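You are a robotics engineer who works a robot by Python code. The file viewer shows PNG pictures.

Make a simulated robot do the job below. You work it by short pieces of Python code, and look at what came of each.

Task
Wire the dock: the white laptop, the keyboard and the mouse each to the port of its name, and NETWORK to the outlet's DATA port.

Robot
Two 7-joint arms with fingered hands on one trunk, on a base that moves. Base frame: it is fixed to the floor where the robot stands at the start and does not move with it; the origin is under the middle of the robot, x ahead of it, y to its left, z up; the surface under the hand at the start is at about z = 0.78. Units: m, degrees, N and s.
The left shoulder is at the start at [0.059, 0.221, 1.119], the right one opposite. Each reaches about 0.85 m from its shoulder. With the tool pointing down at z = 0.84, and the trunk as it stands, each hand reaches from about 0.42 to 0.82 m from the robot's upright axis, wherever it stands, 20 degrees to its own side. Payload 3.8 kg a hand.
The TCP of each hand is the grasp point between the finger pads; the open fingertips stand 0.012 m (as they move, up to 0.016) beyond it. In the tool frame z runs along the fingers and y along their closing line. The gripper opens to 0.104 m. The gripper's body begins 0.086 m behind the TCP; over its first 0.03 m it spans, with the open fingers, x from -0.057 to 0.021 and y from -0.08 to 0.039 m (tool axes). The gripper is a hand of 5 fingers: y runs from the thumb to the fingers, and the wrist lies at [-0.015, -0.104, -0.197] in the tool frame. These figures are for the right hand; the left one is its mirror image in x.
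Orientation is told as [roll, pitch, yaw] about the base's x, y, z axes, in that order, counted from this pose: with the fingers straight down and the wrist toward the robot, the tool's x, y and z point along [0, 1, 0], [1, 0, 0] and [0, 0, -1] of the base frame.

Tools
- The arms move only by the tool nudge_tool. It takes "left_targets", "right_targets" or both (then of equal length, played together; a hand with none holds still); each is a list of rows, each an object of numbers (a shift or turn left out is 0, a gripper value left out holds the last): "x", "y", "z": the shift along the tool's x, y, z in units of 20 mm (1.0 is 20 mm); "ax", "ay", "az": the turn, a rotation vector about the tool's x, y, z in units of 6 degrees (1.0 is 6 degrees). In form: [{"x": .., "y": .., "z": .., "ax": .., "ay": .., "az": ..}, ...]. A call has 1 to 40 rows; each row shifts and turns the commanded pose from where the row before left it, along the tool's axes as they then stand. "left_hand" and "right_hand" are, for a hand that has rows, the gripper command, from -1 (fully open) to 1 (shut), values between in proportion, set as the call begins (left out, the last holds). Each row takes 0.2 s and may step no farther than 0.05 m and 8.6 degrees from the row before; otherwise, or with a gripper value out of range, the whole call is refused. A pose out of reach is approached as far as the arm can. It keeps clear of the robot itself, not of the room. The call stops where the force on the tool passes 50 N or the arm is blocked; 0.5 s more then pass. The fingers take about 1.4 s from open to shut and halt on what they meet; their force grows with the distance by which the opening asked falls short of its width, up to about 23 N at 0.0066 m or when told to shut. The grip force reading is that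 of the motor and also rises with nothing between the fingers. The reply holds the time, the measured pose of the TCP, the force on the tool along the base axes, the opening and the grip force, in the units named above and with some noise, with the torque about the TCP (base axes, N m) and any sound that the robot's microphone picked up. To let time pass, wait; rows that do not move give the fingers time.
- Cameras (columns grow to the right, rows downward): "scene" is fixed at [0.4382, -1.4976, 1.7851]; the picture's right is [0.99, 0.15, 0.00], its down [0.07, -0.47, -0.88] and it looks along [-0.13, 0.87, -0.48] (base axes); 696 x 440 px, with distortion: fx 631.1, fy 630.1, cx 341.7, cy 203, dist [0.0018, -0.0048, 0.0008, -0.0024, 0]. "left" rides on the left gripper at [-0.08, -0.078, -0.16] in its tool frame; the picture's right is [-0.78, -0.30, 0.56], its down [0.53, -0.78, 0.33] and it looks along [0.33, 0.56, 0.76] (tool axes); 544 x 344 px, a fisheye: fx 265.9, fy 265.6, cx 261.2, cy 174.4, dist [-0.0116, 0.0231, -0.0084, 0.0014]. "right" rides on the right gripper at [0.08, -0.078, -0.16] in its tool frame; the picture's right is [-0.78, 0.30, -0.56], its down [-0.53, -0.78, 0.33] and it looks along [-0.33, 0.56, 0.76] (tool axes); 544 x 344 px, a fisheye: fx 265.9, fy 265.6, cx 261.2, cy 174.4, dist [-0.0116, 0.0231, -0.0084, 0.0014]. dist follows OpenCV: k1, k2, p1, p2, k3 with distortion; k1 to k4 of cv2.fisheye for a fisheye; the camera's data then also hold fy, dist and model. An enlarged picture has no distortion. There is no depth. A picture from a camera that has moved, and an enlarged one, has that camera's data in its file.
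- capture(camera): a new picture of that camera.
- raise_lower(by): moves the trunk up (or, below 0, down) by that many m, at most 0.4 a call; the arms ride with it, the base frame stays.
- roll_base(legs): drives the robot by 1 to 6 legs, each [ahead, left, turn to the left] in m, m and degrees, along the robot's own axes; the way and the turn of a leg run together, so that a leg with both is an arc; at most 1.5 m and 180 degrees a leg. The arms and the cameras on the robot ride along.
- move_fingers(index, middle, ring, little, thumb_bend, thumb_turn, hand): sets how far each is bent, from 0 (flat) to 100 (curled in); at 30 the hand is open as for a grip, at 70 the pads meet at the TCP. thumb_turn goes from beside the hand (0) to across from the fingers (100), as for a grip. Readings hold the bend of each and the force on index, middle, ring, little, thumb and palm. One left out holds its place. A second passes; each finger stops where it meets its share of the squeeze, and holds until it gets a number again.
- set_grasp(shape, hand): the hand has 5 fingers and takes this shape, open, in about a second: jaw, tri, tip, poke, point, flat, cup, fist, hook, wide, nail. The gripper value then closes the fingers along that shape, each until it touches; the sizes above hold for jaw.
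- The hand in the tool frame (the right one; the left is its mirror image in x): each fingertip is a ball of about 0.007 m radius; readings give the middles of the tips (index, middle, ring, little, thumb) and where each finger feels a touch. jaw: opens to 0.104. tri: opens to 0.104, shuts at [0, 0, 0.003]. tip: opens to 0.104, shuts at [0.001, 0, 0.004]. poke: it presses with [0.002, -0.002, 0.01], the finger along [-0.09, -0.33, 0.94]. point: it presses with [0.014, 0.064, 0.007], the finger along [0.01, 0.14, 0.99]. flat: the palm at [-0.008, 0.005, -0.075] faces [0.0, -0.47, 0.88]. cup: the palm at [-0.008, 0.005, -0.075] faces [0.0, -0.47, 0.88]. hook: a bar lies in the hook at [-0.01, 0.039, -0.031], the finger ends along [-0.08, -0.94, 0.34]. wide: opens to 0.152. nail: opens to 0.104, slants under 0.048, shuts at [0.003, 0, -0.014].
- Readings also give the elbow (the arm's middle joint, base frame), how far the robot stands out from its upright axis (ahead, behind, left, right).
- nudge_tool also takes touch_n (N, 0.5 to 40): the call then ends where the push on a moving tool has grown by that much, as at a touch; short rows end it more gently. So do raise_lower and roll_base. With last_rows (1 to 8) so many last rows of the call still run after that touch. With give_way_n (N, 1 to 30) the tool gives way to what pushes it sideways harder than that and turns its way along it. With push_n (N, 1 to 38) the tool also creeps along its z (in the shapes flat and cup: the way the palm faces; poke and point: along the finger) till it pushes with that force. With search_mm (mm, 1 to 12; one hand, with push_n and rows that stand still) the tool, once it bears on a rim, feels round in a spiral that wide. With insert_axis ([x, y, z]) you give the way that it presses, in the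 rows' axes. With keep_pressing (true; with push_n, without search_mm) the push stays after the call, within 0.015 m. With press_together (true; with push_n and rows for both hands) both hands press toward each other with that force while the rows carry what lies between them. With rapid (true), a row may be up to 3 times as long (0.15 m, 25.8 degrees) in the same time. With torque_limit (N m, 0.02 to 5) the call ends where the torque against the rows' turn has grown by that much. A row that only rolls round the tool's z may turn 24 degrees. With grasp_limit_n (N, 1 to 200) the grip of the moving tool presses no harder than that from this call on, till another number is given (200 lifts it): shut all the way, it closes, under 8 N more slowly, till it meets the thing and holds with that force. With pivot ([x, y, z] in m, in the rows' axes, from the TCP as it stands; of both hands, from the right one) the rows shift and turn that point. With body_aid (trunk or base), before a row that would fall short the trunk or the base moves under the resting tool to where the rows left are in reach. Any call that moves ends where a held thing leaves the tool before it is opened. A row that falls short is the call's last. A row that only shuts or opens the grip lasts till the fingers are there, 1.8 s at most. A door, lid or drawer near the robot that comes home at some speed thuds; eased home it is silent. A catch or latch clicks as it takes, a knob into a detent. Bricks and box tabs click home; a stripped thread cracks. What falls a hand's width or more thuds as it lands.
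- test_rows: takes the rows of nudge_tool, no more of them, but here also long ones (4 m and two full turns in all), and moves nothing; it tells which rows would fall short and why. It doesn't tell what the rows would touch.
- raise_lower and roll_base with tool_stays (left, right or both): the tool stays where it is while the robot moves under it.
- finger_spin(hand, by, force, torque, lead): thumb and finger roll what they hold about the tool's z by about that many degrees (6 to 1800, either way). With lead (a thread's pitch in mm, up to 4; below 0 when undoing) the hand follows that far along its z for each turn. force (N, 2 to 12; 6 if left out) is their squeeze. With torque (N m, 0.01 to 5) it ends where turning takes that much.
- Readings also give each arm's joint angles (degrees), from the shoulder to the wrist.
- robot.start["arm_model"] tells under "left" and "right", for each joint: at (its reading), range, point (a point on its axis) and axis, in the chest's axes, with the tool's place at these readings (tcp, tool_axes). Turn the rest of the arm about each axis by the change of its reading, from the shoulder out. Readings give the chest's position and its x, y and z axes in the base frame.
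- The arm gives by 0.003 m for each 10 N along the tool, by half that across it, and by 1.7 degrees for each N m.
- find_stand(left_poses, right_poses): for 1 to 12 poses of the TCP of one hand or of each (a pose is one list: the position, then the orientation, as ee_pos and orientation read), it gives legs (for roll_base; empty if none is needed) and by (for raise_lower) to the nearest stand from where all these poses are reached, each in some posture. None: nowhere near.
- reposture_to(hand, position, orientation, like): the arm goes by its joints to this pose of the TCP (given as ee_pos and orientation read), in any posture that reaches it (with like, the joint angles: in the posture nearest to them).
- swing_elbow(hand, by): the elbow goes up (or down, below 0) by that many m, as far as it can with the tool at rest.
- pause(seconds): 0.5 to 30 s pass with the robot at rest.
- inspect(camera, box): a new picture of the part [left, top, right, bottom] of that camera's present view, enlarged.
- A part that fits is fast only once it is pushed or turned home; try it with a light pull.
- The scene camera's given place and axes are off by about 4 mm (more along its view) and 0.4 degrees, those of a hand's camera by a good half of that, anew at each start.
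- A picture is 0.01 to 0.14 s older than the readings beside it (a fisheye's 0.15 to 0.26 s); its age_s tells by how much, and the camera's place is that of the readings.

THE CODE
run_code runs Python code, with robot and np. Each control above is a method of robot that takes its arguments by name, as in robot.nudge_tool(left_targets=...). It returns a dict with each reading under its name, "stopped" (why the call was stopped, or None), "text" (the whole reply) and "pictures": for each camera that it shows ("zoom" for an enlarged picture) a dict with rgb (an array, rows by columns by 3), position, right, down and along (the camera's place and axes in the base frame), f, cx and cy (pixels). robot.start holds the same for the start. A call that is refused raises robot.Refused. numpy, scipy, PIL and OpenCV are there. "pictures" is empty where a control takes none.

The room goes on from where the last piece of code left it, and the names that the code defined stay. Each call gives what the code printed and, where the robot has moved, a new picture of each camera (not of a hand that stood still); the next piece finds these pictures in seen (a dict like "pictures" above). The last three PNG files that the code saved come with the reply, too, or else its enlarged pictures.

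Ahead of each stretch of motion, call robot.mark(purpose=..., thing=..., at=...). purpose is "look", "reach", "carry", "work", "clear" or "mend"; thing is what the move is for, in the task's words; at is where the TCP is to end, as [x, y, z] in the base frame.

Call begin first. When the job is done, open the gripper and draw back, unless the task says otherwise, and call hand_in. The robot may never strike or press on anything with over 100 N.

Request:
begin()

```text
The code runs in /workdir/runs/start0.
time_s: 0.0
left_ee_pos: [0.4136, 0.2325, 1.0588]
left_orientation: [-0.1, 0.0, 0.0]
left_ft_force: [0.3, -0.7, -0.3]
left_ft_torque: [0.01, 0.03, -0.03]
left_opening: 0.1038
left_gripper_force: 0.1
left_shape: jaw
left_bend: [30.0, 30.0, 30.0, 30.0, 30.0, 97.0]
left_finger forces: [0.0, 0.0, 0.0, 0.0, 0.1, 0.0]
left_fingertips: [[-0.0067, 0.0576, 0.0022], [0.0111, 0.0589, 0.0033], [0.028, 0.0596, 0.0005], [0.0429, 0.0566, -0.0181], [0.001, -0.0587, 0.0026]]
left_joint angles: [57.7, 55.1, -12.8, 136.5, 65.2, -114.3, 48.5]
left_elbow: [0.2069, 0.4559, 1.0266]
right_ee_pos: [0.4669, -0.1715, 1.0882]
right_orientation: [0.0, 0.0, 0.0]
right_ft_force: [0.1, -1.3, 0.5]
right_ft_torque: [0.0, -0.01, 0.01]
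right_opening: 0.1037
right_gripper_force: 0.1
right_shape: jaw
right_bend: [30.0, 30.0, 30.0, 30.0, 30.0, 97.0]
right_finger forces: [0.1, 0.0, 0.0, 0.1, 0.0, 0.1]
right_fingertips: [[0.0061, 0.0583, 0.0037], [-0.01, 0.0593, 0.0034], [-0.0282, 0.0595, -0.0003], [-0.0428, 0.0566, -0.0187], [0.0001, -0.0589, 0.0022]]
right_joint angles: [87.5, 51.0, -44.6, 123.4, -112.9, 107.7, -123.3]
right_elbow: [0.2597, -0.4335, 1.0985]
trunk travel left (down, up): [-0.2, 0.256]
robot x, y, heading: [0.0019, 0.0044, -0.3]
stands out: [0.543, 0.316, 0.536, 0.512]
chest position: [0.0194, 0.0001, 1.1263]
chest axes: [[0.9851, 0.0, -0.1722], [0.0, 1.0, 0.0], [0.1722, 0.0, 0.9851]]
at 0 s; pictures: scene, right, left
```

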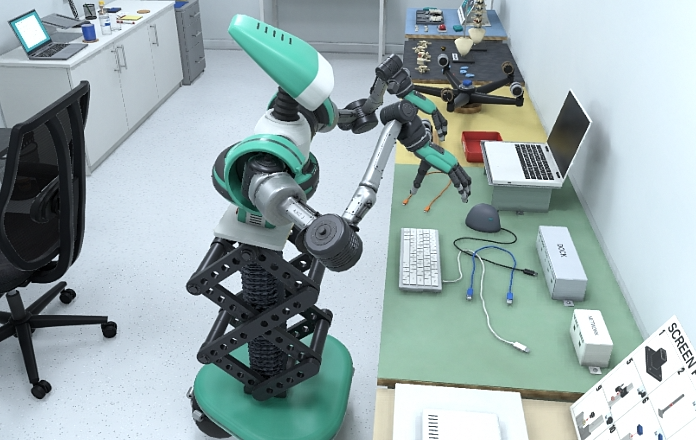

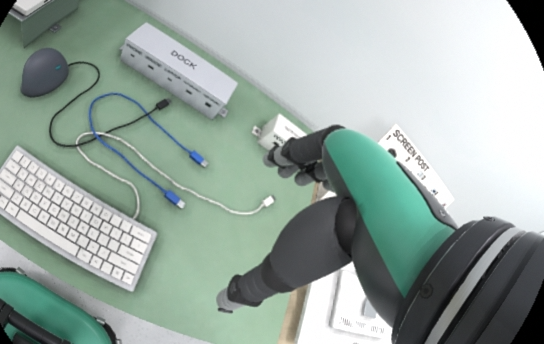

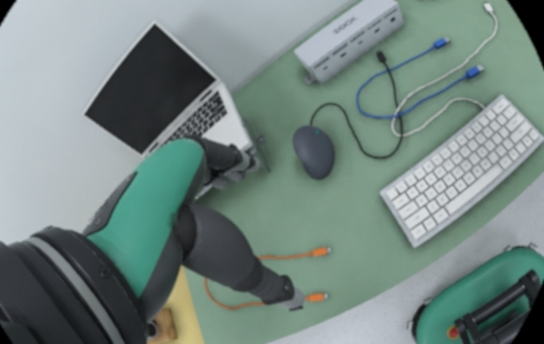

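```python
import numpy as np, cv2
from PIL import Image
print(robot.start.keys())
print(robot.start['arm_model'])
for k,v in robot.start['pictures'].items():
    print(k,{a:(b if a!='rgb' else b.shape) for a,b in v.items()})
r=robot.inspect(camera='scene',box=[380,150,640,400])
print(r.keys()); print(r['text'])
for k,v in r['pictures'].items():
    print(k,{a:(b if a!='rgb' else b.shape) for a,b in v.items()})
```

```text
dict_keys(['stopped', 'text', 'time_s', 'left_ee_pos', 'left_orientation', 'left_ft_force', 'left_ft_torque', 'left_opening', 'left_gripper_force', 'left_shape', 'left_bend', 'left_finger forces', 'left_fingertips', 'left_joint angles', 'left_elbow', 'right_ee_pos', 'right_orientation', 'right_ft_force', 'right_ft_torque', 'right_opening', 'right_gripper_force', 'right_shape', 'right_bend', 'right_finger forces', 'right_fingertips', 'right_joint angles', 'right_elbow', 'trunk travel left (down, up)', 'robot x, y, heading', 'stands out', 'chest position', 'chest axes', 'pictures', 'arm_model'])
{'left': {'at': [57.74, 55.15, -12.76, 136.52, 65.21, -114.27, 48.47], 'range': [[-66.0, 170.0], [-23.0, 147.0], [-147.0, 147.0], [2.0, 144.0], [-164.0, 164.0], [-115.0, 115.0], [-172.0, 172.0]], 'point': [[0.0397, 0.1521, 0.0002], [0.0397, 0.2211, 0.0002], [0.082, 0.293, -0.0265], [0.2008, 0.457, -0.0673], [0.2369, 0.3994, 0.018], [0.262, 0.2472, 0.1791], [0.3022, 0.2472, 0.1415]], 'axis': [[0.0, -1.0, 0.0], [0.5335, 0.0, 0.8458], [-0.4834, -0.8206, 0.3049], [0.5591, -0.5574, -0.6138], [-0.1128, 0.6823, -0.7223], [-0.5113, -0.6632, -0.5466], [-0.7303, 0.0, 0.6831]], 'slides': [False, False, False, False, False, False, False], 'tcp': [0.3989, 0.2322, 0.0027], 'tool_axes': [[-0.0002, 1.0, -0.0001], [0.9851, 0.0002, 0.1722], [0.1722, -0.0001, -0.9851]]}, 'right': {'at':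 [87.52, 50.99, -44.56, 123.39, -112.92, 107.74, -123.26], 'range': [[-66.0, 170.0], [-23.0, 147.0], [-147.0, 147.0], [2.0, 144.0], [-164.0, 164.0], [-115.0, 115.0], [-172.0, 172.0]], 'point': [[0.0397, -0.1521, 0.0002], [0.0397, -0.2211, 0.0002], [0.0948, -0.2892, -0.0022], [0.2403, -0.435, 0.0127], [0.2793, -0.3634, 0.0851], [0.3093, -0.1858, 0.2166], [0.3494, -0.1858, 0.1791]], 'axis': [[0.0, -1.0, 0.0], [-0.0429, 0.0, -0.9991], [0.6288, -0.7771, -0.027], [-0.523, -0.4485, 0.7248], [0.1343, 0.7964, 0.5897], [-0.5715, 0.5484, -0.6104], [0.7301, 0.0002, -0.6833]], 'slides': [False, False, False, False, False, False, False], 'tcp': [0.4461, -0.1707, 0.0403], 'tool_axes': [[-0.0002, 1.0, 0.0001], [0.9851, 0.0002, 0.1718], [0.1718, 0.0002, -0.9851]]}}
scene {'position': array([ 0.4382, -1.4976,  1.7851]), 'right': array([0.9882, 0.1529, 0.    ]), 'down': array([ 0.0732, -0.4733, -0.8779]), 'along': array([-0.1342,  0.8675, -0.4789]), 'f': 631.1, 'cx': 341.7, 'cy': 203.0, 'fy': 630.1, 'dist': array([ 0.0018, -0.0048,  0.0008, -0.0024,  0.    ]), 'model': 'radial', 'age_s': 0.095, 'rgb': (440, 696, 3)}
right {'position': array([ 0.3886, -0.0912,  1.2467]), 'right': array([ 0.2951, -0.7764,  0.5569]), 'down': array([-0.778 , -0.5336, -0.3317]), 'along': array([ 0.5547, -0.3354, -0.7615]), 'f': 265.9, 'cx': 261.2, 'cy': 174.4, 'fy': 265.6, 'dist': array([-0.0116,  0.0231, -0.0084,  0.0014]), 'model': 'fisheye', 'age_s': 0.196, 'rgb': (344, 544, 3)}
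left {'position': array([0.3354, 0.1523, 1.2183]), 'right': array([-0.2954, -0.7759, -0.5573]), 'down': array([-0.7776,  0.5342, -0.3315]), 'along': array([ 0.555 ,  0.3354, -0.7612]), 'f': 265.9, 'cx': 261.2, 'cy': 174.4, 'fy': 265.6, 'dist': array([-0.0116,  0.0231, -0.0084,  0.0014]), 'model': 'fisheye', 'age_s': 0.254, 'rgb': (344, 544, 3)}
dict_keys(['stopped', 'text', '1.76 times; it has an f, cx and cy of its own', 'pictures'])
1.76 times; it has an f, cx and cy of its own
zoom {'position': array([ 0.4382, -1.4976,  1.7851]), 'right': array([0.9882, 0.1529, 0.    ]), 'down': array([ 0.0732, -0.4733, -0.8779]), 'along': array([-0.1342,  0.8675, -0.4789]), 'f': 1108.5, 'cx': 51.4, 'cy': 93.5, 'age_s': 0.095, 'rgb': (441, 696, 3)}
at 0 s; pictures: 002_zoom.png
```

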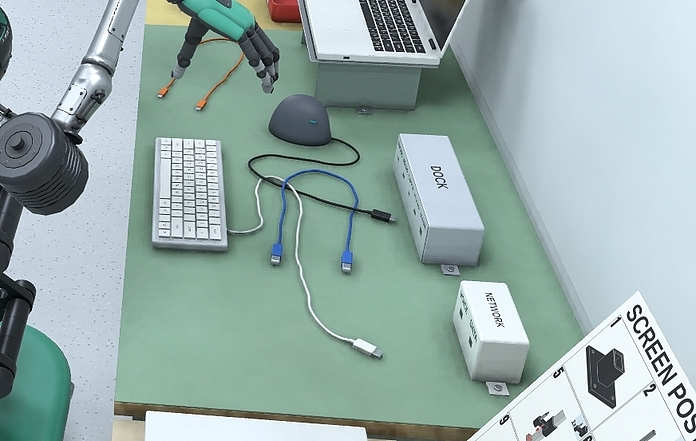

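```python
def Z(cam,box):
    r=robot.inspect(camera=cam,box=box)
    p=r['pictures']['zoom']; print(cam,box,r['text'],p['rgb'].shape)
    return p
z1=Z('right',[110,15,245,125])
z2=Z('right',[235,100,325,170])
z3=Z('left',[285,0,420,95])
```

```text
right [110, 15, 245, 125] 2.99 times; it has an f, cx and cy of its own (544, 544, 3)
right [235, 100, 325, 170] 5.78 times; it has an f, cx and cy of its own (544, 544, 3)
left [285, 0, 420, 95] 2.80 times; it has an f, cx and cy of its own (544, 544, 3)
at 0 s; pictures: 003_zoom.png, 004_zoom.png, 005_zoom.png
```

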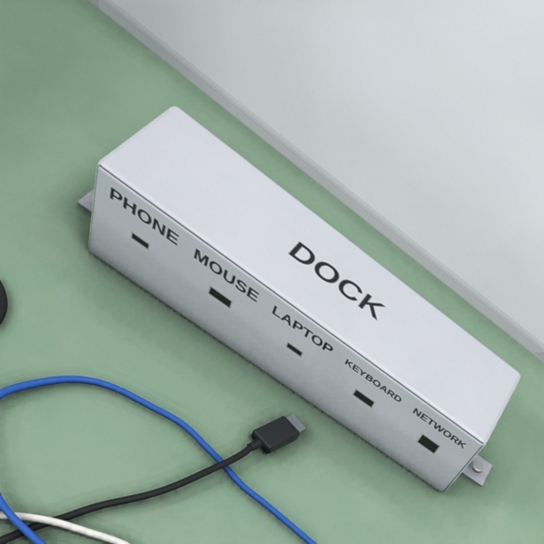

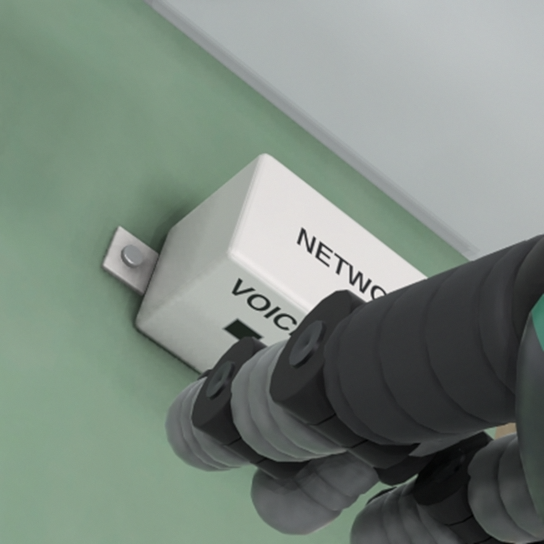

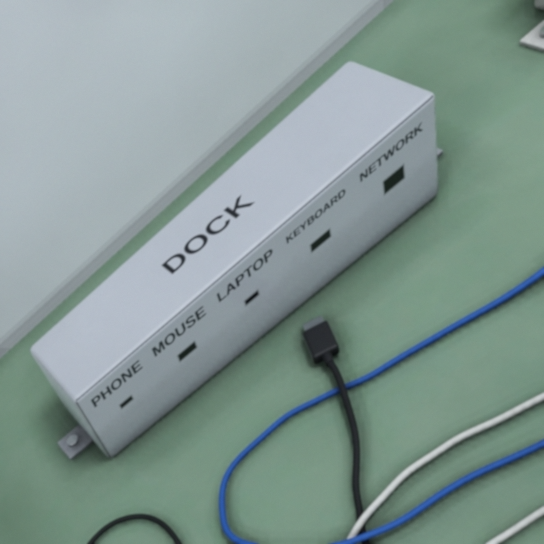

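```python
z4=Z('right',[150,135,230,220])
z5=Z('right',[245,180,295,225])
z6=Z('left',[280,235,350,320])
```

```text
right [150, 135, 230, 220] 5.95 times; it has an f, cx and cy of its own (544, 544, 3)
right [245, 180, 295, 225] 7.63 times; it has an f, cx and cy of its own (544, 544, 3)
left [280, 235, 350, 320] 5.03 times; it has an f, cx and cy of its own (544, 544, 3)
at 0 s; pictures: 006_zoom.png, 007_zoom.png, 008_zoom.png
```

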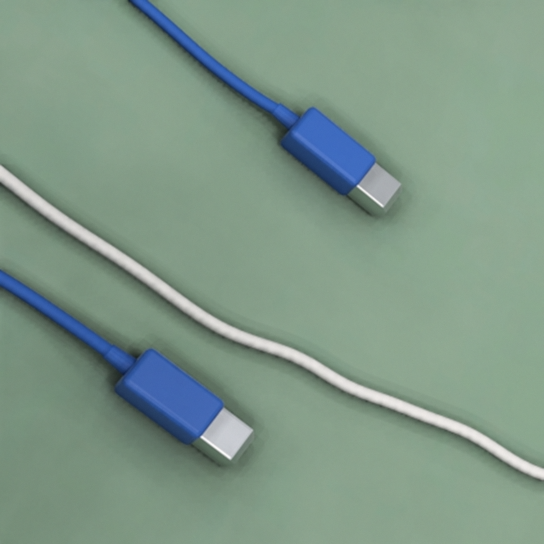

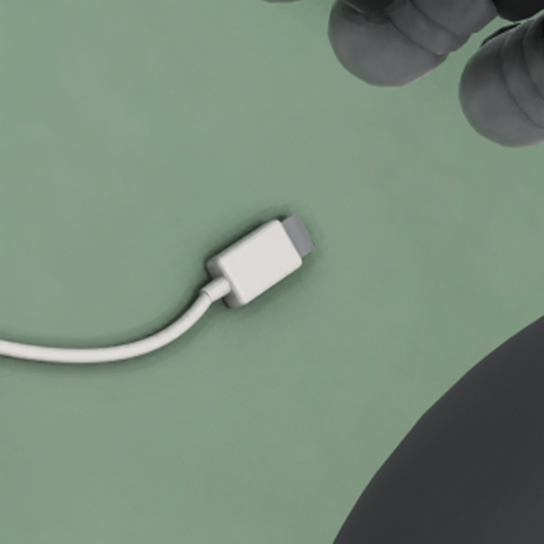

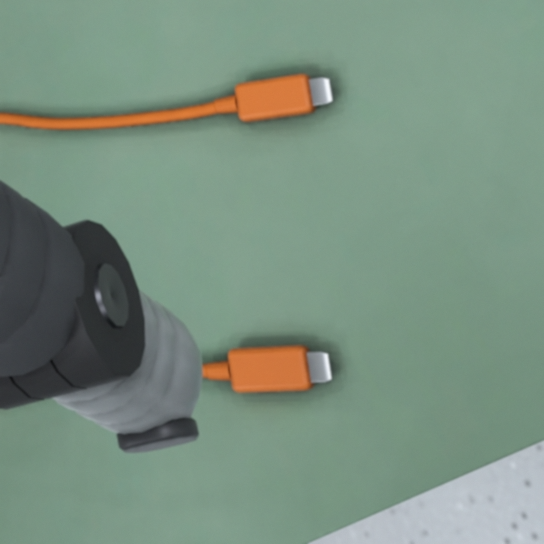

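```python
z7=Z('scene',[460,110,600,220])
z8=Z('scene',[520,280,630,375])
z9=Z('left',[150,70,290,210])
```

```text
scene [460, 110, 600, 220] 3.99 times; it has an f, cx and cy of its own (441, 696, 3)
scene [520, 280, 630, 375] 4.62 times; it has an f, cx and cy of its own (441, 696, 3)
left [150, 70, 290, 210] 3.48 times; it has an f, cx and cy of its own (544, 544, 3)
at 0 s; pictures: 009_zoom.png, 010_zoom.png, 011_zoom.png
```

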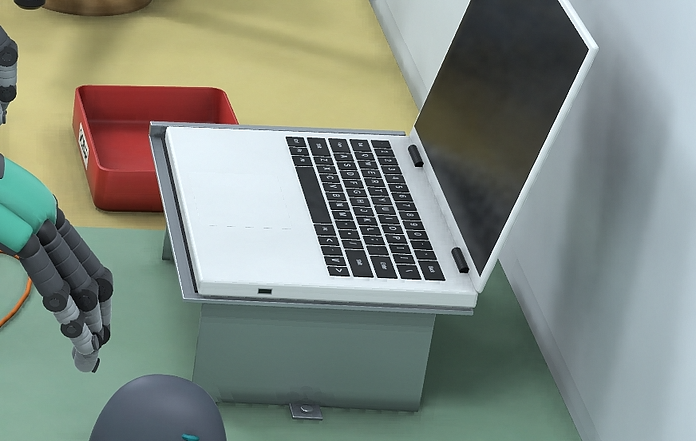

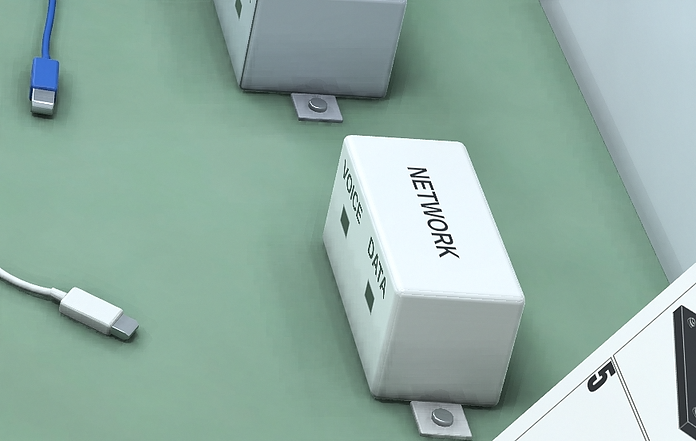

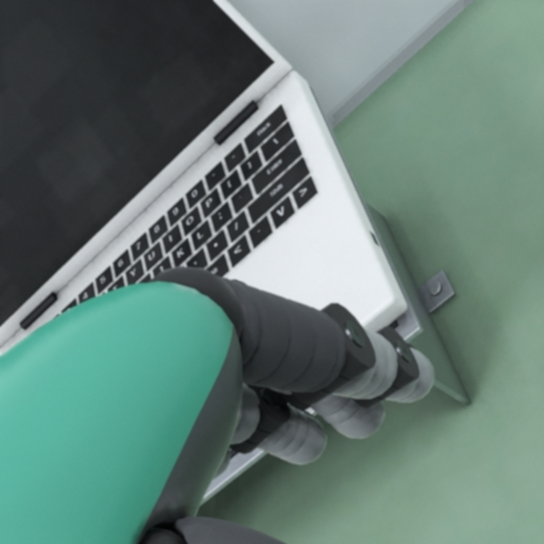

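```python
from scipy.spatial.transform import Rotation as Rot
from scipy.optimize import least_squares
def ray(p,u,v):
    fx=p['f']; fy=p.get('fy',fx)
    x=(u-p['cx'])/fx; y=(v-p['cy'])/fy
    if p.get('model')=='fisheye':
        x,y=cv2.fisheye.undistortPoints(np.array([[[x,y]]],float),np.eye(3),np.array(p['dist'],float))[0,0]
    elif p.get('model')=='radial':
        x,y=cv2.undistortPoints(np.array([[[x,y]]],float),np.eye(3),np.array(p['dist'],float))[0,0]
    d=x*np.array(p['right'])+y*np.array(p['down'])+np.array(p['along'])
    return np.array(p['position'],float),d/np.linalg.norm(d)
def proj(p,X):
    X=np.atleast_2d(np.array(X,float))-np.array(p['position'])
    c=np.stack([X@np.array(p['right']),X@np.array(p['down']),X@np.array(p['along'])],1)
    fx=p['f']; fy=p.get('fy',fx)
    if p.get('model')=='fisheye':
        r=np.hypot(c[:,0],c[:,1]); th=np.arctan2(r,c[:,2]); k=p['dist']
        thd=th*(1+k[0]*th**2+k[1]*th**4+k[2]*th**6+k[3]*th**8)
        x=c[:,0]/np.maximum(r,1e-12)*thd; y=c[:,1]/np.maximum(r,1e-12)*thd
    else:
        x=c[:,0]/c[:,2]; y=c[:,1]/c[:,2]
        if p.get('model')=='radial':
            k1,k2,p1,p2,k3=p['dist']; r2=x*x+y*y; s=1+k1*r2+k2*r2**2+k3*r2**3
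            x,y=x*s+2*p1*x*y+p2*(r2+2*x*x), y*s+p1*(r2+2*y*y)+2*p2*x*y
    return np.stack([p['cx']+fx*x,p['cy']+fy*y],1)
def onz(p,u,v,z):
    o,d=ray(p,u,v); return o+d*(z-o[2])/d[2]
def onplane(p,u,v,P,n):
    o,d=ray(p,u,v); n=np.array(n,float); return o+d*((np.array(P)-o)@n)/(d@n)
def tri(*obs):
    A=np.zeros((3,3)); b=np.zeros(3); rs=[]
    for p,u,v in obs:
        o,d=ray(p,u,v); M=np.eye(3)-np.outer(d,d); A+=M; b+=M@o; rs.append((o,M))
    X=np.linalg.solve(A,b)
    return X,[round(float(np.linalg.norm(M@(X-o)))*1000,1) for o,M in rs]
np.set_printoptions(precision=4,suppress=True)
for nm,a,b in [('PHONE',(140,241),(126,402)),('MOUSE',(220,297),(187,351)),('LAPTOP',(294,349),(251,297)),('KEYB',(363,398),(320,240)),('NET',(428,443),(394,179)),
   ('topFL',(98,165),(76,400)),('topFR',(484,444),(434,96)),('topBL',(175,106),(31,349)),('topBR',(520,374),(349,62)),('botFL',(89,251),(110,457)),('botFR',(444,491),(437,195))]:
    print(nm,*tri((z1,*a),(z3,*b)))
za=Z('scene',[430,215,560,310])
zb=Z('right',[40,50,180,160])
zc=Z('left',[300,40,460,170])
```

```text
PHONE [0.7773 0.0985 0.8045] [0.7, 0.7]
MOUSE [0.7799 0.0472 0.8041] [0.4, 0.4]
LAPTOP [ 0.7828 -0.0039  0.8034] [0.0, 0.0]
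KEYB [ 0.7854 -0.0555  0.8024] [0.3, 0.3]
NET [ 0.7881 -0.1073  0.8017] [0.2, 0.2]
topFL [0.7763 0.1268 0.8367] [0.8, 0.8]
topFR [ 0.7938 -0.138   0.8293] [0.1, 0.1]
topBL [0.8576 0.1305 0.8349] [1.4, 1.4]
topBR [ 0.8733 -0.1345  0.8305] [0.0, 0.0]
botFL [0.7771 0.1273 0.7688] [0.1, 0.1]
botFR [ 0.7954 -0.138   0.7597] [0.1, 0.1]
scene [430, 215, 560, 310] 4.62 times; it has an f, cx and cy of its own (441, 696, 3)
right [40, 50, 180, 160] 2.26 times; it has an f, cx and cy of its own (544, 544, 3)
left [300, 40, 460, 170] 2.28 times; it has an f, cx and cy of its own (544, 544, 3)
at 0 s; pictures: 012_zoom.png, 013_zoom.png, 014_zoom.png
```

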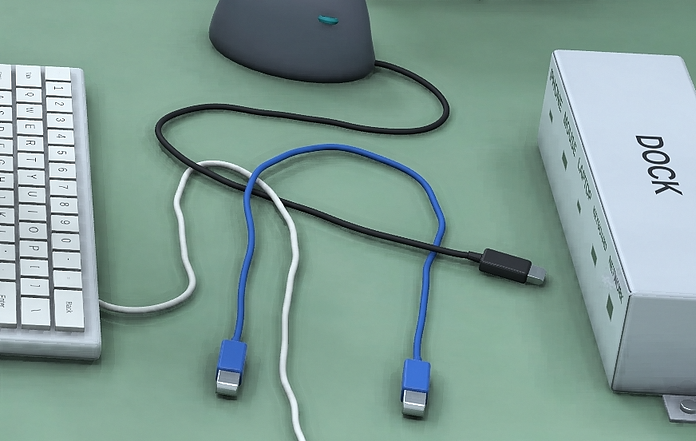

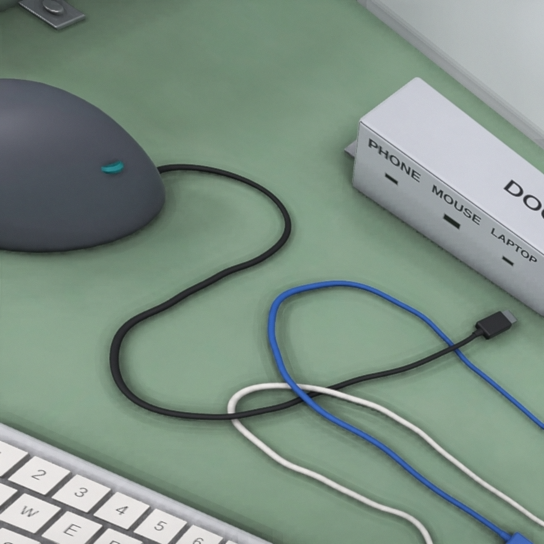

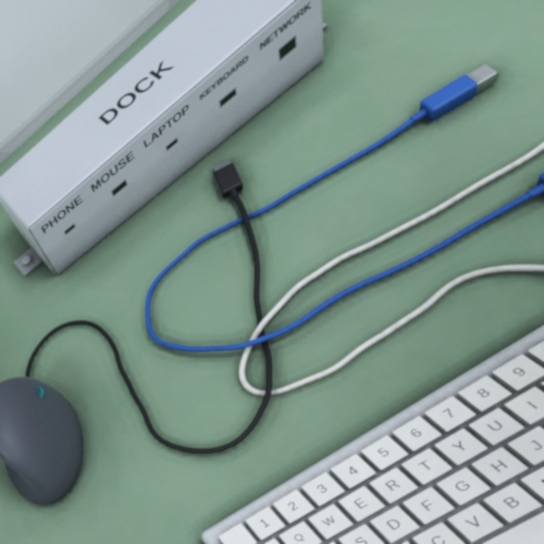

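```python
s1=Z('scene',[515,222,605,312])
s2=Z('right',[115,40,175,95])
s3=Z('right',[165,70,235,125])
```

```text
scene [515, 222, 605, 312] 4.88 times; it has an f, cx and cy of its own (441, 696, 3)
right [115, 40, 175, 95] 6.11 times; it has an f, cx and cy of its own (544, 544, 3)
right [165, 70, 235, 125] 6.78 times; it has an f, cx and cy of its own (544, 544, 3)
at 0 s; pictures: 015_zoom.png, 016_zoom.png, 017_zoom.png
```

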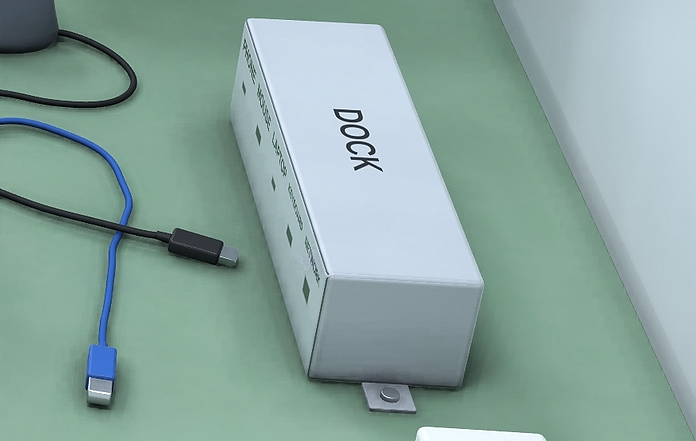

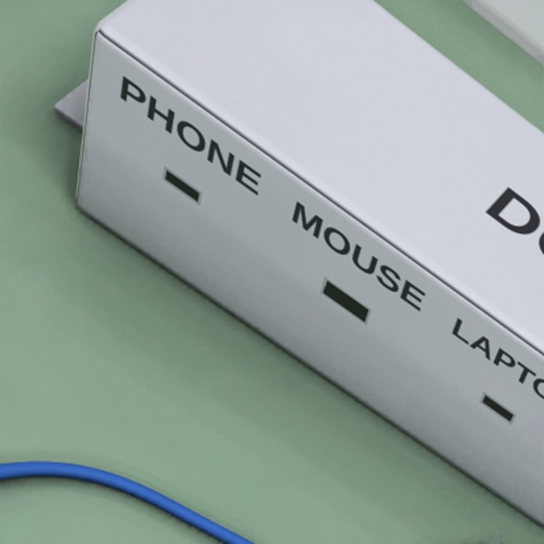

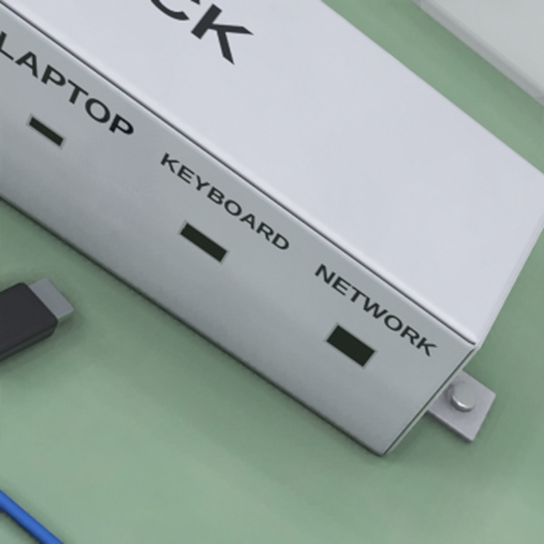

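```python
s4=Z('left',[420,25,500,90])
s5=Z('left',[465,0,510,30])
s6=Z('scene',[385,165,465,225])
```

```text
left [420, 25, 500, 90] 2.63 times; it has an f, cx and cy of its own (544, 544, 3)
left [465, 0, 510, 30] 1.51 times; it has an f, cx and cy of its own (544, 544, 3)
scene [385, 165, 465, 225] 7.32 times; it has an f, cx and cy of its own (441, 696, 3)
at 0 s; pictures: 018_zoom.png, 019_zoom.png, 020_zoom.png
```

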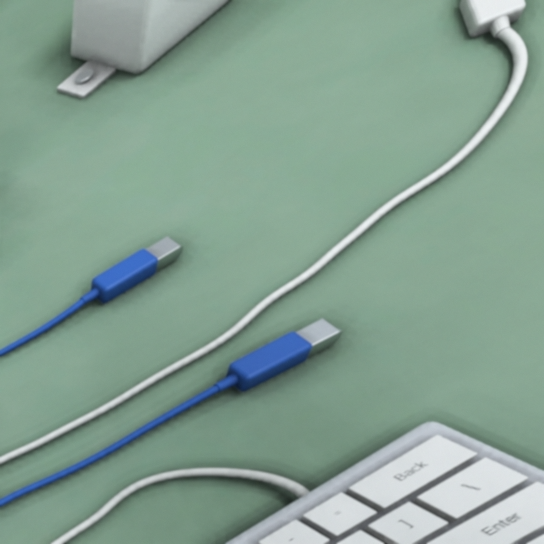

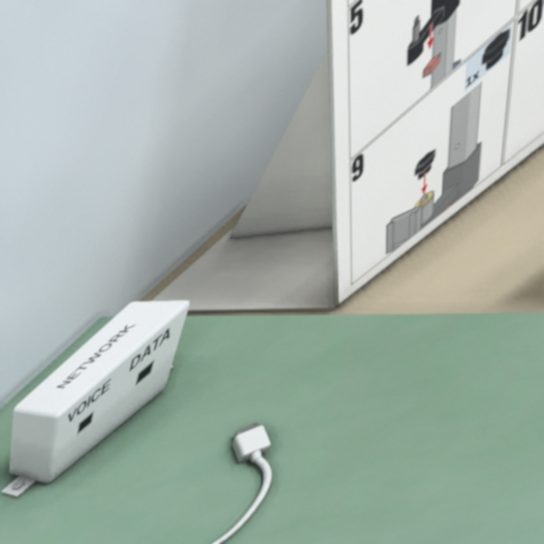

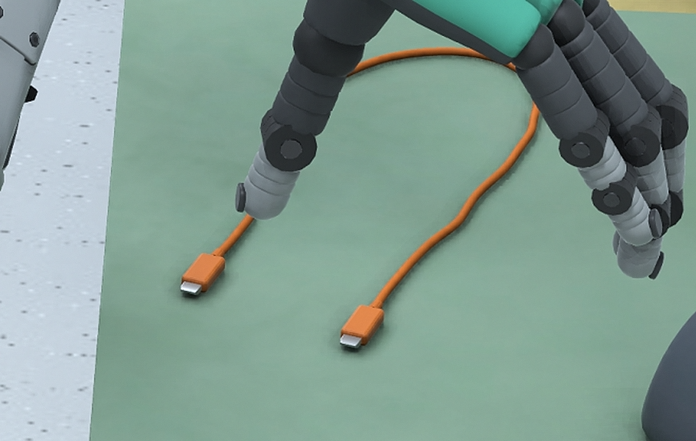

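```python
obs={
'PHONE':[('right',s2,182,185),('left',z3,126,402),('scene',s1,243,89)],
'MOUSE':[('right',s2,346,301),('left',z3,187,351),('scene',s1,258,135)],
'LAPTOP':[('right',s3,45.5,132),('left',z3,251,297),('scene',s1,273,184)],
'KEYB':[('right',s3,203,242),('left',z3,320,240),('scene',s1,289,236)],
'NET':[('right',s3,351,346),('left',z3,394,179),('scene',s1,306,290)],
'dscrewR':[('right',s3,462,394),('scene',s1,389,393)],
'dTFR':[('right',s3,474,344),('left',z3,434,96),('scene',s1,328,277)],
'dBFR':[('right',s3,384,455),('scene',s1,309,379)],
'dTFL':[('right',s2,98,30),('left',z3,76,400),('scene',s1,246,21)],
'oscrewL':[('right',z2,132,254),('left',s4,86,73)],
'VOICE':[('scene',z8,345,221),('left',s5,85,423)],
'DATA':[('scene',z8,369,297),('left',s5,145,373)],
'oTFL':[('scene',z8,345,137),('right',z2,230,253)],
'lscrew':[('scene',z7,306,408),('left',z9,435,288),('right',zb,55,6)],
'lport':[('scene',z7,265,291),('left',z9,374,239)],
'wheel':[('scene',za,328,19),('right',zb,112,167),('left',zc,41,392)],
'blue1tip':[('scene',s1,99,391),('right',z4,393,195),('left',s4,175,243)],
'blue2tip':[('scene',za,227,385),('right',z4,242,444),('left',s4,332,325)],
'or1tip':[('scene',s6,349,343),('left',z6,331,91)],
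'or2tip':[('scene',s6,189,290),('left',z6,330,367)],
'whitetip':[('scene',z8,134,327),('right',z5,306,230)],
'blacktip':[('scene',s1,238,255),('right',s3,61,293),('left',z3,312,321)],
}
for k,v in obs.items(): print(k,*tri(*[(p,u,w) for c,p,u,w in v]))
def corr(p,e):
    # e: 3 pos (base), 3 rotvec (base)
    R=Rot.from_rotvec(e[3:]).as_matrix(); q=dict(p)
    q['position']=np.array(p['position'])+e[:3]
    for a in ('right','down','along'): q[a]=R@np.array(p[a])
    return q
names=list(obs); cams=['scene','right','left']
X0=np.array([tri(*[(p,u,w) for c,p,u,w in obs[k]])[0] for k in names])
def res(x):
    E=x[:18].reshape(3,6); X=x[18:].reshape(-1,3); r=[]
    for i,k in enumerate(names):
        for c,p,u,w in obs[k]:
            q=corr(p,E[cams.index(c)]); r+=list((proj(q,X[i])[0]-[u,w])/1.2)
    r+=list(E[0,:3]/0.004)+list(E[0,3:]/np.radians(0.3))
    for j in (1,2): r+=list(E[j,:3]/0.002)+list(E[j,3:]/np.radians(0.2))
    zz=[X[names.index(k),2] for k in ('PHONE','MOUSE','LAPTOP','KEYB','NET')]
    r+=list((np.array(zz)-np.mean(zz))/0.0002)
    return np.array(r)
sol=least_squares(res,np.r_[np.zeros(18),X0.ravel()],loss='soft_l1')
E0=sol.x[:18].reshape(3,6); print(E0[:,:3]*1000,np.degrees(E0[:,3:]),sol.cost)
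PT=dict(zip(names,sol.x[18:].reshape(-1,3)))
for k in names: print(k,PT[k])
```

```text
PHONE [0.7596 0.0969 0.8256] [6.7, 5.5, 5.2]
MOUSE [0.762  0.0477 0.8253] [6.8, 5.6, 5.3]
LAPTOP [ 0.7643 -0.0014  0.8247] [7.0, 5.5, 5.1]
KEYB [ 0.7668 -0.0507  0.8241] [6.9, 5.6, 4.9]
NET [ 0.7689 -0.1004  0.8237] [7.0, 5.8, 5.0]
dscrewR [ 0.8079 -0.1448  0.7973] [3.5, 3.5]
dTFR [ 0.7721 -0.1281  0.8522] [6.6, 5.8, 4.7]
dBFR [ 0.7698 -0.134   0.794 ] [3.3, 3.3]
dTFL [0.7601 0.1242 0.8554] [6.5, 5.5, 5.6]
oscrewL [ 0.8455 -0.2479  0.7679] [1.3, 1.3]
VOICE [ 0.7985 -0.2733  0.8207] [2.6, 2.6]
DATA [ 0.801  -0.3293  0.8198] [2.4, 2.4]
oTFL [ 0.7946 -0.2536  0.8572] [3.7, 3.7]
lscrew [0.7292 0.3072 0.798 ] [5.6, 5.9, 6.6]
lport [0.6804 0.2914 0.9077] [5.2, 5.2]
wheel [0.6291 0.1875 0.8324] [4.8, 5.8, 4.8]
blue1tip [ 0.6611 -0.1654  0.7953] [3.8, 6.8, 6.0]
blue2tip [ 0.5618 -0.1621  0.7945] [2.6, 6.1, 5.3]
or1tip [0.4337 0.2686 0.8009] [0.3, 0.3]
or2tip [0.3638 0.3031 0.8026] [2.1, 2.1]
whitetip [ 0.6902 -0.3408  0.7954] [3.6, 3.6]
blacktip [ 0.7465 -0.0263  0.7919] [5.6, 6.8, 5.9]
[[-0.8463 -1.3155 -1.6083]
 [ 0.9466  1.5979 -2.1813]
 [-0.6857 -1.0591  4.8187]] [[-0.3254 -0.0099 -0.1825]
 [-0.0929 -0.0986  0.4721]
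 [-0.0704  0.0968 -0.1118]] 14.320355625486267
PHONE [0.7663 0.0971 0.8165]
MOUSE [0.7684 0.0469 0.8165]
LAPTOP [ 0.7703 -0.0031  0.8165]
KEYB [ 0.7726 -0.0531  0.8165]
NET [ 0.7747 -0.1034  0.8165]
dscrewR [ 0.8168 -0.1426  0.7836]
dTFR [ 0.7778 -0.1311  0.8459]
dBFR [ 0.7782 -0.1318  0.7799]
dTFL [0.7667 0.1249 0.8467]
oscrewL [ 0.8262 -0.2363  0.7886]
VOICE [ 0.8026 -0.284   0.8165]
DATA [ 0.8047 -0.3405  0.8163]
oTFL [ 0.8027 -0.2534  0.8459]
lscrew [0.737  0.3129 0.7852]
lport [0.6892 0.2929 0.8962]
wheel [0.6352 0.1902 0.8209]
blue1tip [ 0.6662 -0.1699  0.7882]
blue2tip [ 0.5658 -0.1668  0.7868]
or1tip [0.4382 0.2732 0.7826]
or2tip [0.3665 0.3107 0.7826]
whitetip [ 0.6966 -0.3427  0.7842]
blacktip [ 0.7524 -0.0284  0.7834]
at 0 s; pictures: none, as the robot has not moved
```

```python
def C0(c,p): return corr(p,E0[cams.index(c)])
def rect(p,O,ex,ey,w,h,res_):
    # view of plane: center O, picture right=ex, picture up=ey
    O,ex,ey=map(lambda a:np.array(a,float),(O,ex,ey))
    W=int(round(w/res_));H=int(round(h/res_))
    uu,vv=np.meshgrid((np.arange(W)-W/2)*res_,(H/2-np.arange(H))*res_)
    X=O+uu.reshape(-1,1)*ex+vv.reshape(-1,1)*ey
    m=proj(p,X).reshape(H,W,2).astype(np.float32)
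    return cv2.remap(np.ascontiguousarray(p['rgb']),m[...,0],m[...,1],cv2.INTER_CUBIC)
def grid(im,step,col=(255,255,0)):
    im=im.copy(); H,W=im.shape[:2]; o=im.copy()
    for k in range(-40,41):
        u=int(round(W/2+k*step)); v=int(round(H/2+k*step))
        if 0<=u<W: cv2.line(o,(u,0),(u,H),col if k else (255,0,0),1)
        if 0<=v<H: cv2.line(o,(0,v),(W,v),col if k else (255,0,0),1)
    return cv2.addWeighted(o,0.35,im,0.65,0)
def save(im,n): Image.fromarray(im).save(n)
sb=Z('right',[148,90,182,120])
ims=[]
for c,p,O in [('right',z4,[0.667,-0.148,0.794]),('right',z4,[0.567,-0.145,0.794]),('right',z5,[0.68,-0.33,0.79]),('right',sb,[0.735,-0.02,0.79]),('left',z6,[0.445,0.29,0.787]),('left',z6,[0.373,0.325,0.787])]:
    ims.append(grid(rect(C0(c,p),O,[0,-1,0],[1,0,0],0.07,0.07,0.0002),50))
save(np.vstack([np.hstack(ims[:3]),np.hstack(ims[3:])]),'plugs.png')
P=robot.start['pictures']
a=rect(C0('right',P['right']),[0.62,0.05,0.783],[0,-1,0],[1,0,0],1.1,0.7,0.001)
b=rect(C0('left',P['left']),[0.62,0.05,0.783],[0,-1,0],[1,0,0],1.1,0.7,0.001)
save(grid(a,100),'topR.png'); save(grid(b,100),'topL.png')
```

```text
right [148, 90, 182, 120] 7.63 times; it has an f, cx and cy of its own (544, 544, 3)
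at 0 s; pictures: plugs.png, topR.png, topL.png
```

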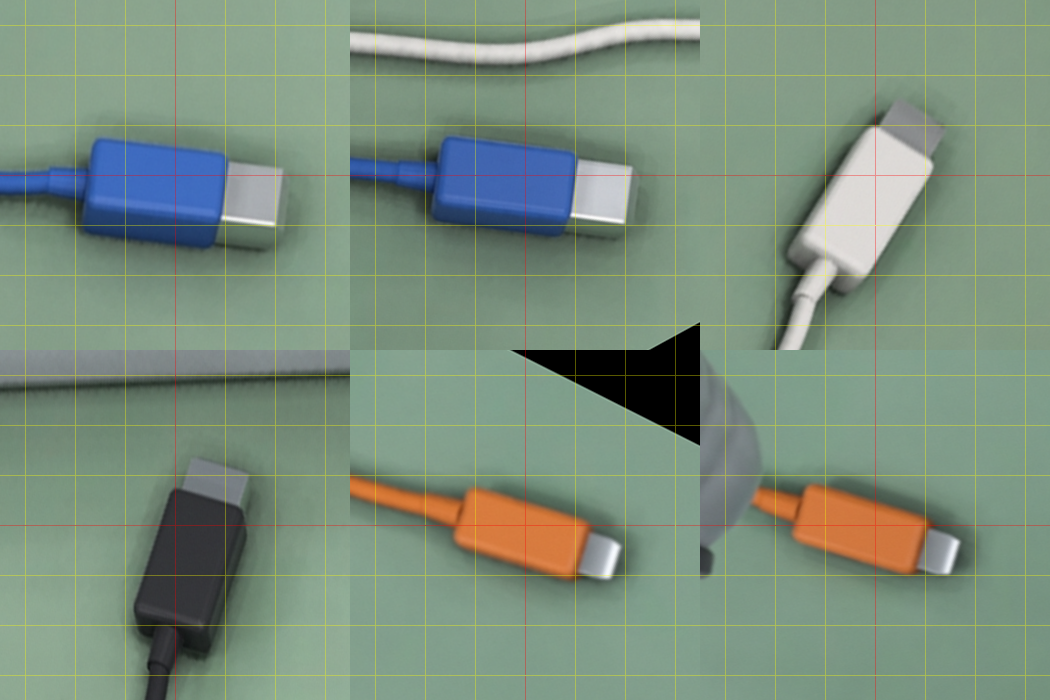

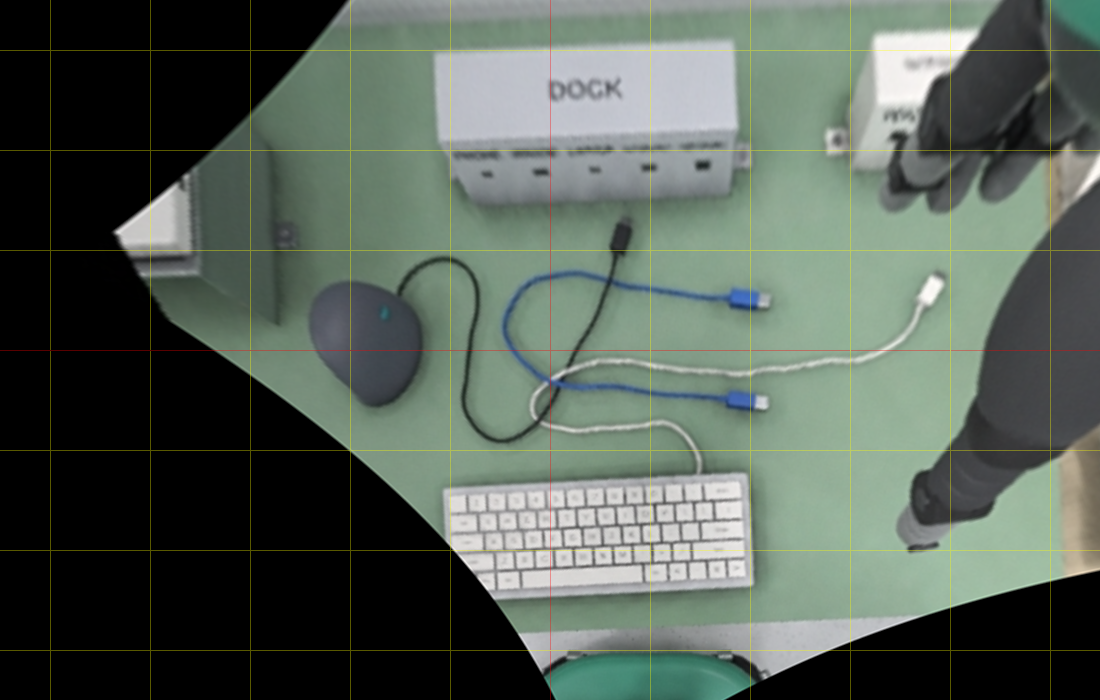

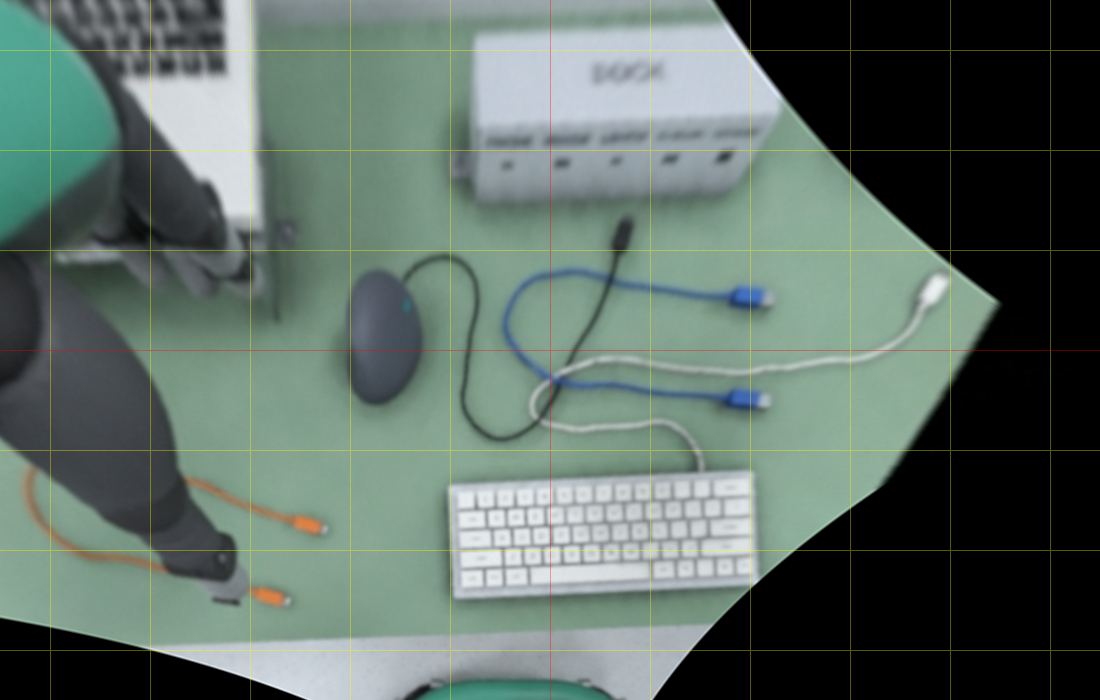

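```python
AM=robot.start['arm_model']
R0=np.array([[0,1,0],[1,0,0],[0,0,-1.]]).T
def ori2R(o): return Rot.from_euler('xyz',o,degrees=True).as_matrix()@R0
def R2ori(R): return Rot.from_matrix(R@R0.T).as_euler('xyz',degrees=True)
def fk(hand,q,chest=None):
    m=AM[hand]; R=np.eye(3); t=np.zeros(3); pts=[]
    for i in range(7):
        a=np.array(m['axis'][i]); a=a/np.linalg.norm(a); p=np.array(m['point'][i])
        pts.append(R@p+t)
        Ri=Rot.from_rotvec(a*np.radians(q[i]-m['at'][i])).as_matrix()
        t=t+R@(p-Ri@p); R=R@Ri
    P=R@np.array(m['tcp'])+t; T=R@np.array(m['tool_axes']).T
    if chest is not None:
        c,A=chest; P=c+A@P; T=A@T; pts=[c+A@p for p in pts]
    return P,T,pts
def chest_of(r): return np.array(r['chest position']),np.array(r['chest axes']).T
CH0=chest_of(robot.start)
print(fk('right',robot.start['right_joint angles'],CH0)[:2])
def RA(head,t,hand='right'):
    # config A (little finger ahead), plug heading, tilt t
    a=np.array([np.cos(np.radians(head)),np.sin(np.radians(head)),0]); up=np.array([0,0,1.])
    z=a*np.sin(np.radians(t))-up*np.cos(np.radians(t))
    y=np.cross(up,a) if hand=='right' else -np.cross(up,a)
    return np.stack([np.cross(y,z),y,z],1)
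def RB(head,t,hand='right'): return RA(head+180,-t,hand)
def pose(P,R): return [float(x) for x in list(P)+list(R2ori(R))]
for t in (0,20,35,45):
    ps=[pose([0.753,0.046,0.8165],RA(2.4,t)),pose([0.73,-0.02,0.787],RA(-15,t)),pose([0.667,-0.145,0.787],RA(-95,t)),pose([0.567,-0.145,0.787],RA(-95,t)),pose([0.68,-0.33,0.787],RA(-33,t)),pose([0.79,-0.34,0.8165],RA(2.4,t))]
    print(t,robot.find_stand(right_poses=ps))
zz=Z('scene',[170,250,420,440])
zz=Z('left',[390,210,544,344])
```

```text
(array([ 0.4657, -0.1705,  1.0888]), array([[-0.0013,  1.    , -0.0011],
       [ 1.    ,  0.0014, -0.0002],
       [-0.0003, -0.0011, -1.    ]]))
0 {'stopped': None, 'text': 'legs: [[0.15, -0.075, 0.0]]\nby: -0.1', 'legs': [[0.15, -0.075, 0.0]], 'by': -0.1, 'pictures': {}}
20 {'stopped': None, 'text': 'legs: [[0.225, -0.075, 0.0]]\nby: -0.1', 'legs': [[0.225, -0.075, 0.0]], 'by': -0.1, 'pictures': {}}
35 {'stopped': None, 'text': 'legs: [[0.15, 0.0, 0.0]]\nby: -0.1', 'legs': [[0.15, 0.0, 0.0]], 'by': -0.1, 'pictures': {}}
45 {'stopped': None, 'text': 'legs: [[0.075, 0.0, 0.0]]\nby: -0.2', 'legs': [[0.075, 0.0, 0.0]], 'by': -0.2, 'pictures': {}}
scene [170, 250, 420, 440] 2.32 times; it has an f, cx and cy of its own (441, 696, 3)
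left [390, 210, 544, 344] 1.02 times; it has an f, cx and cy of its own (544, 544, 3)
at 0 s; pictures: scene, 026_zoom.png, 027_zoom.png
```

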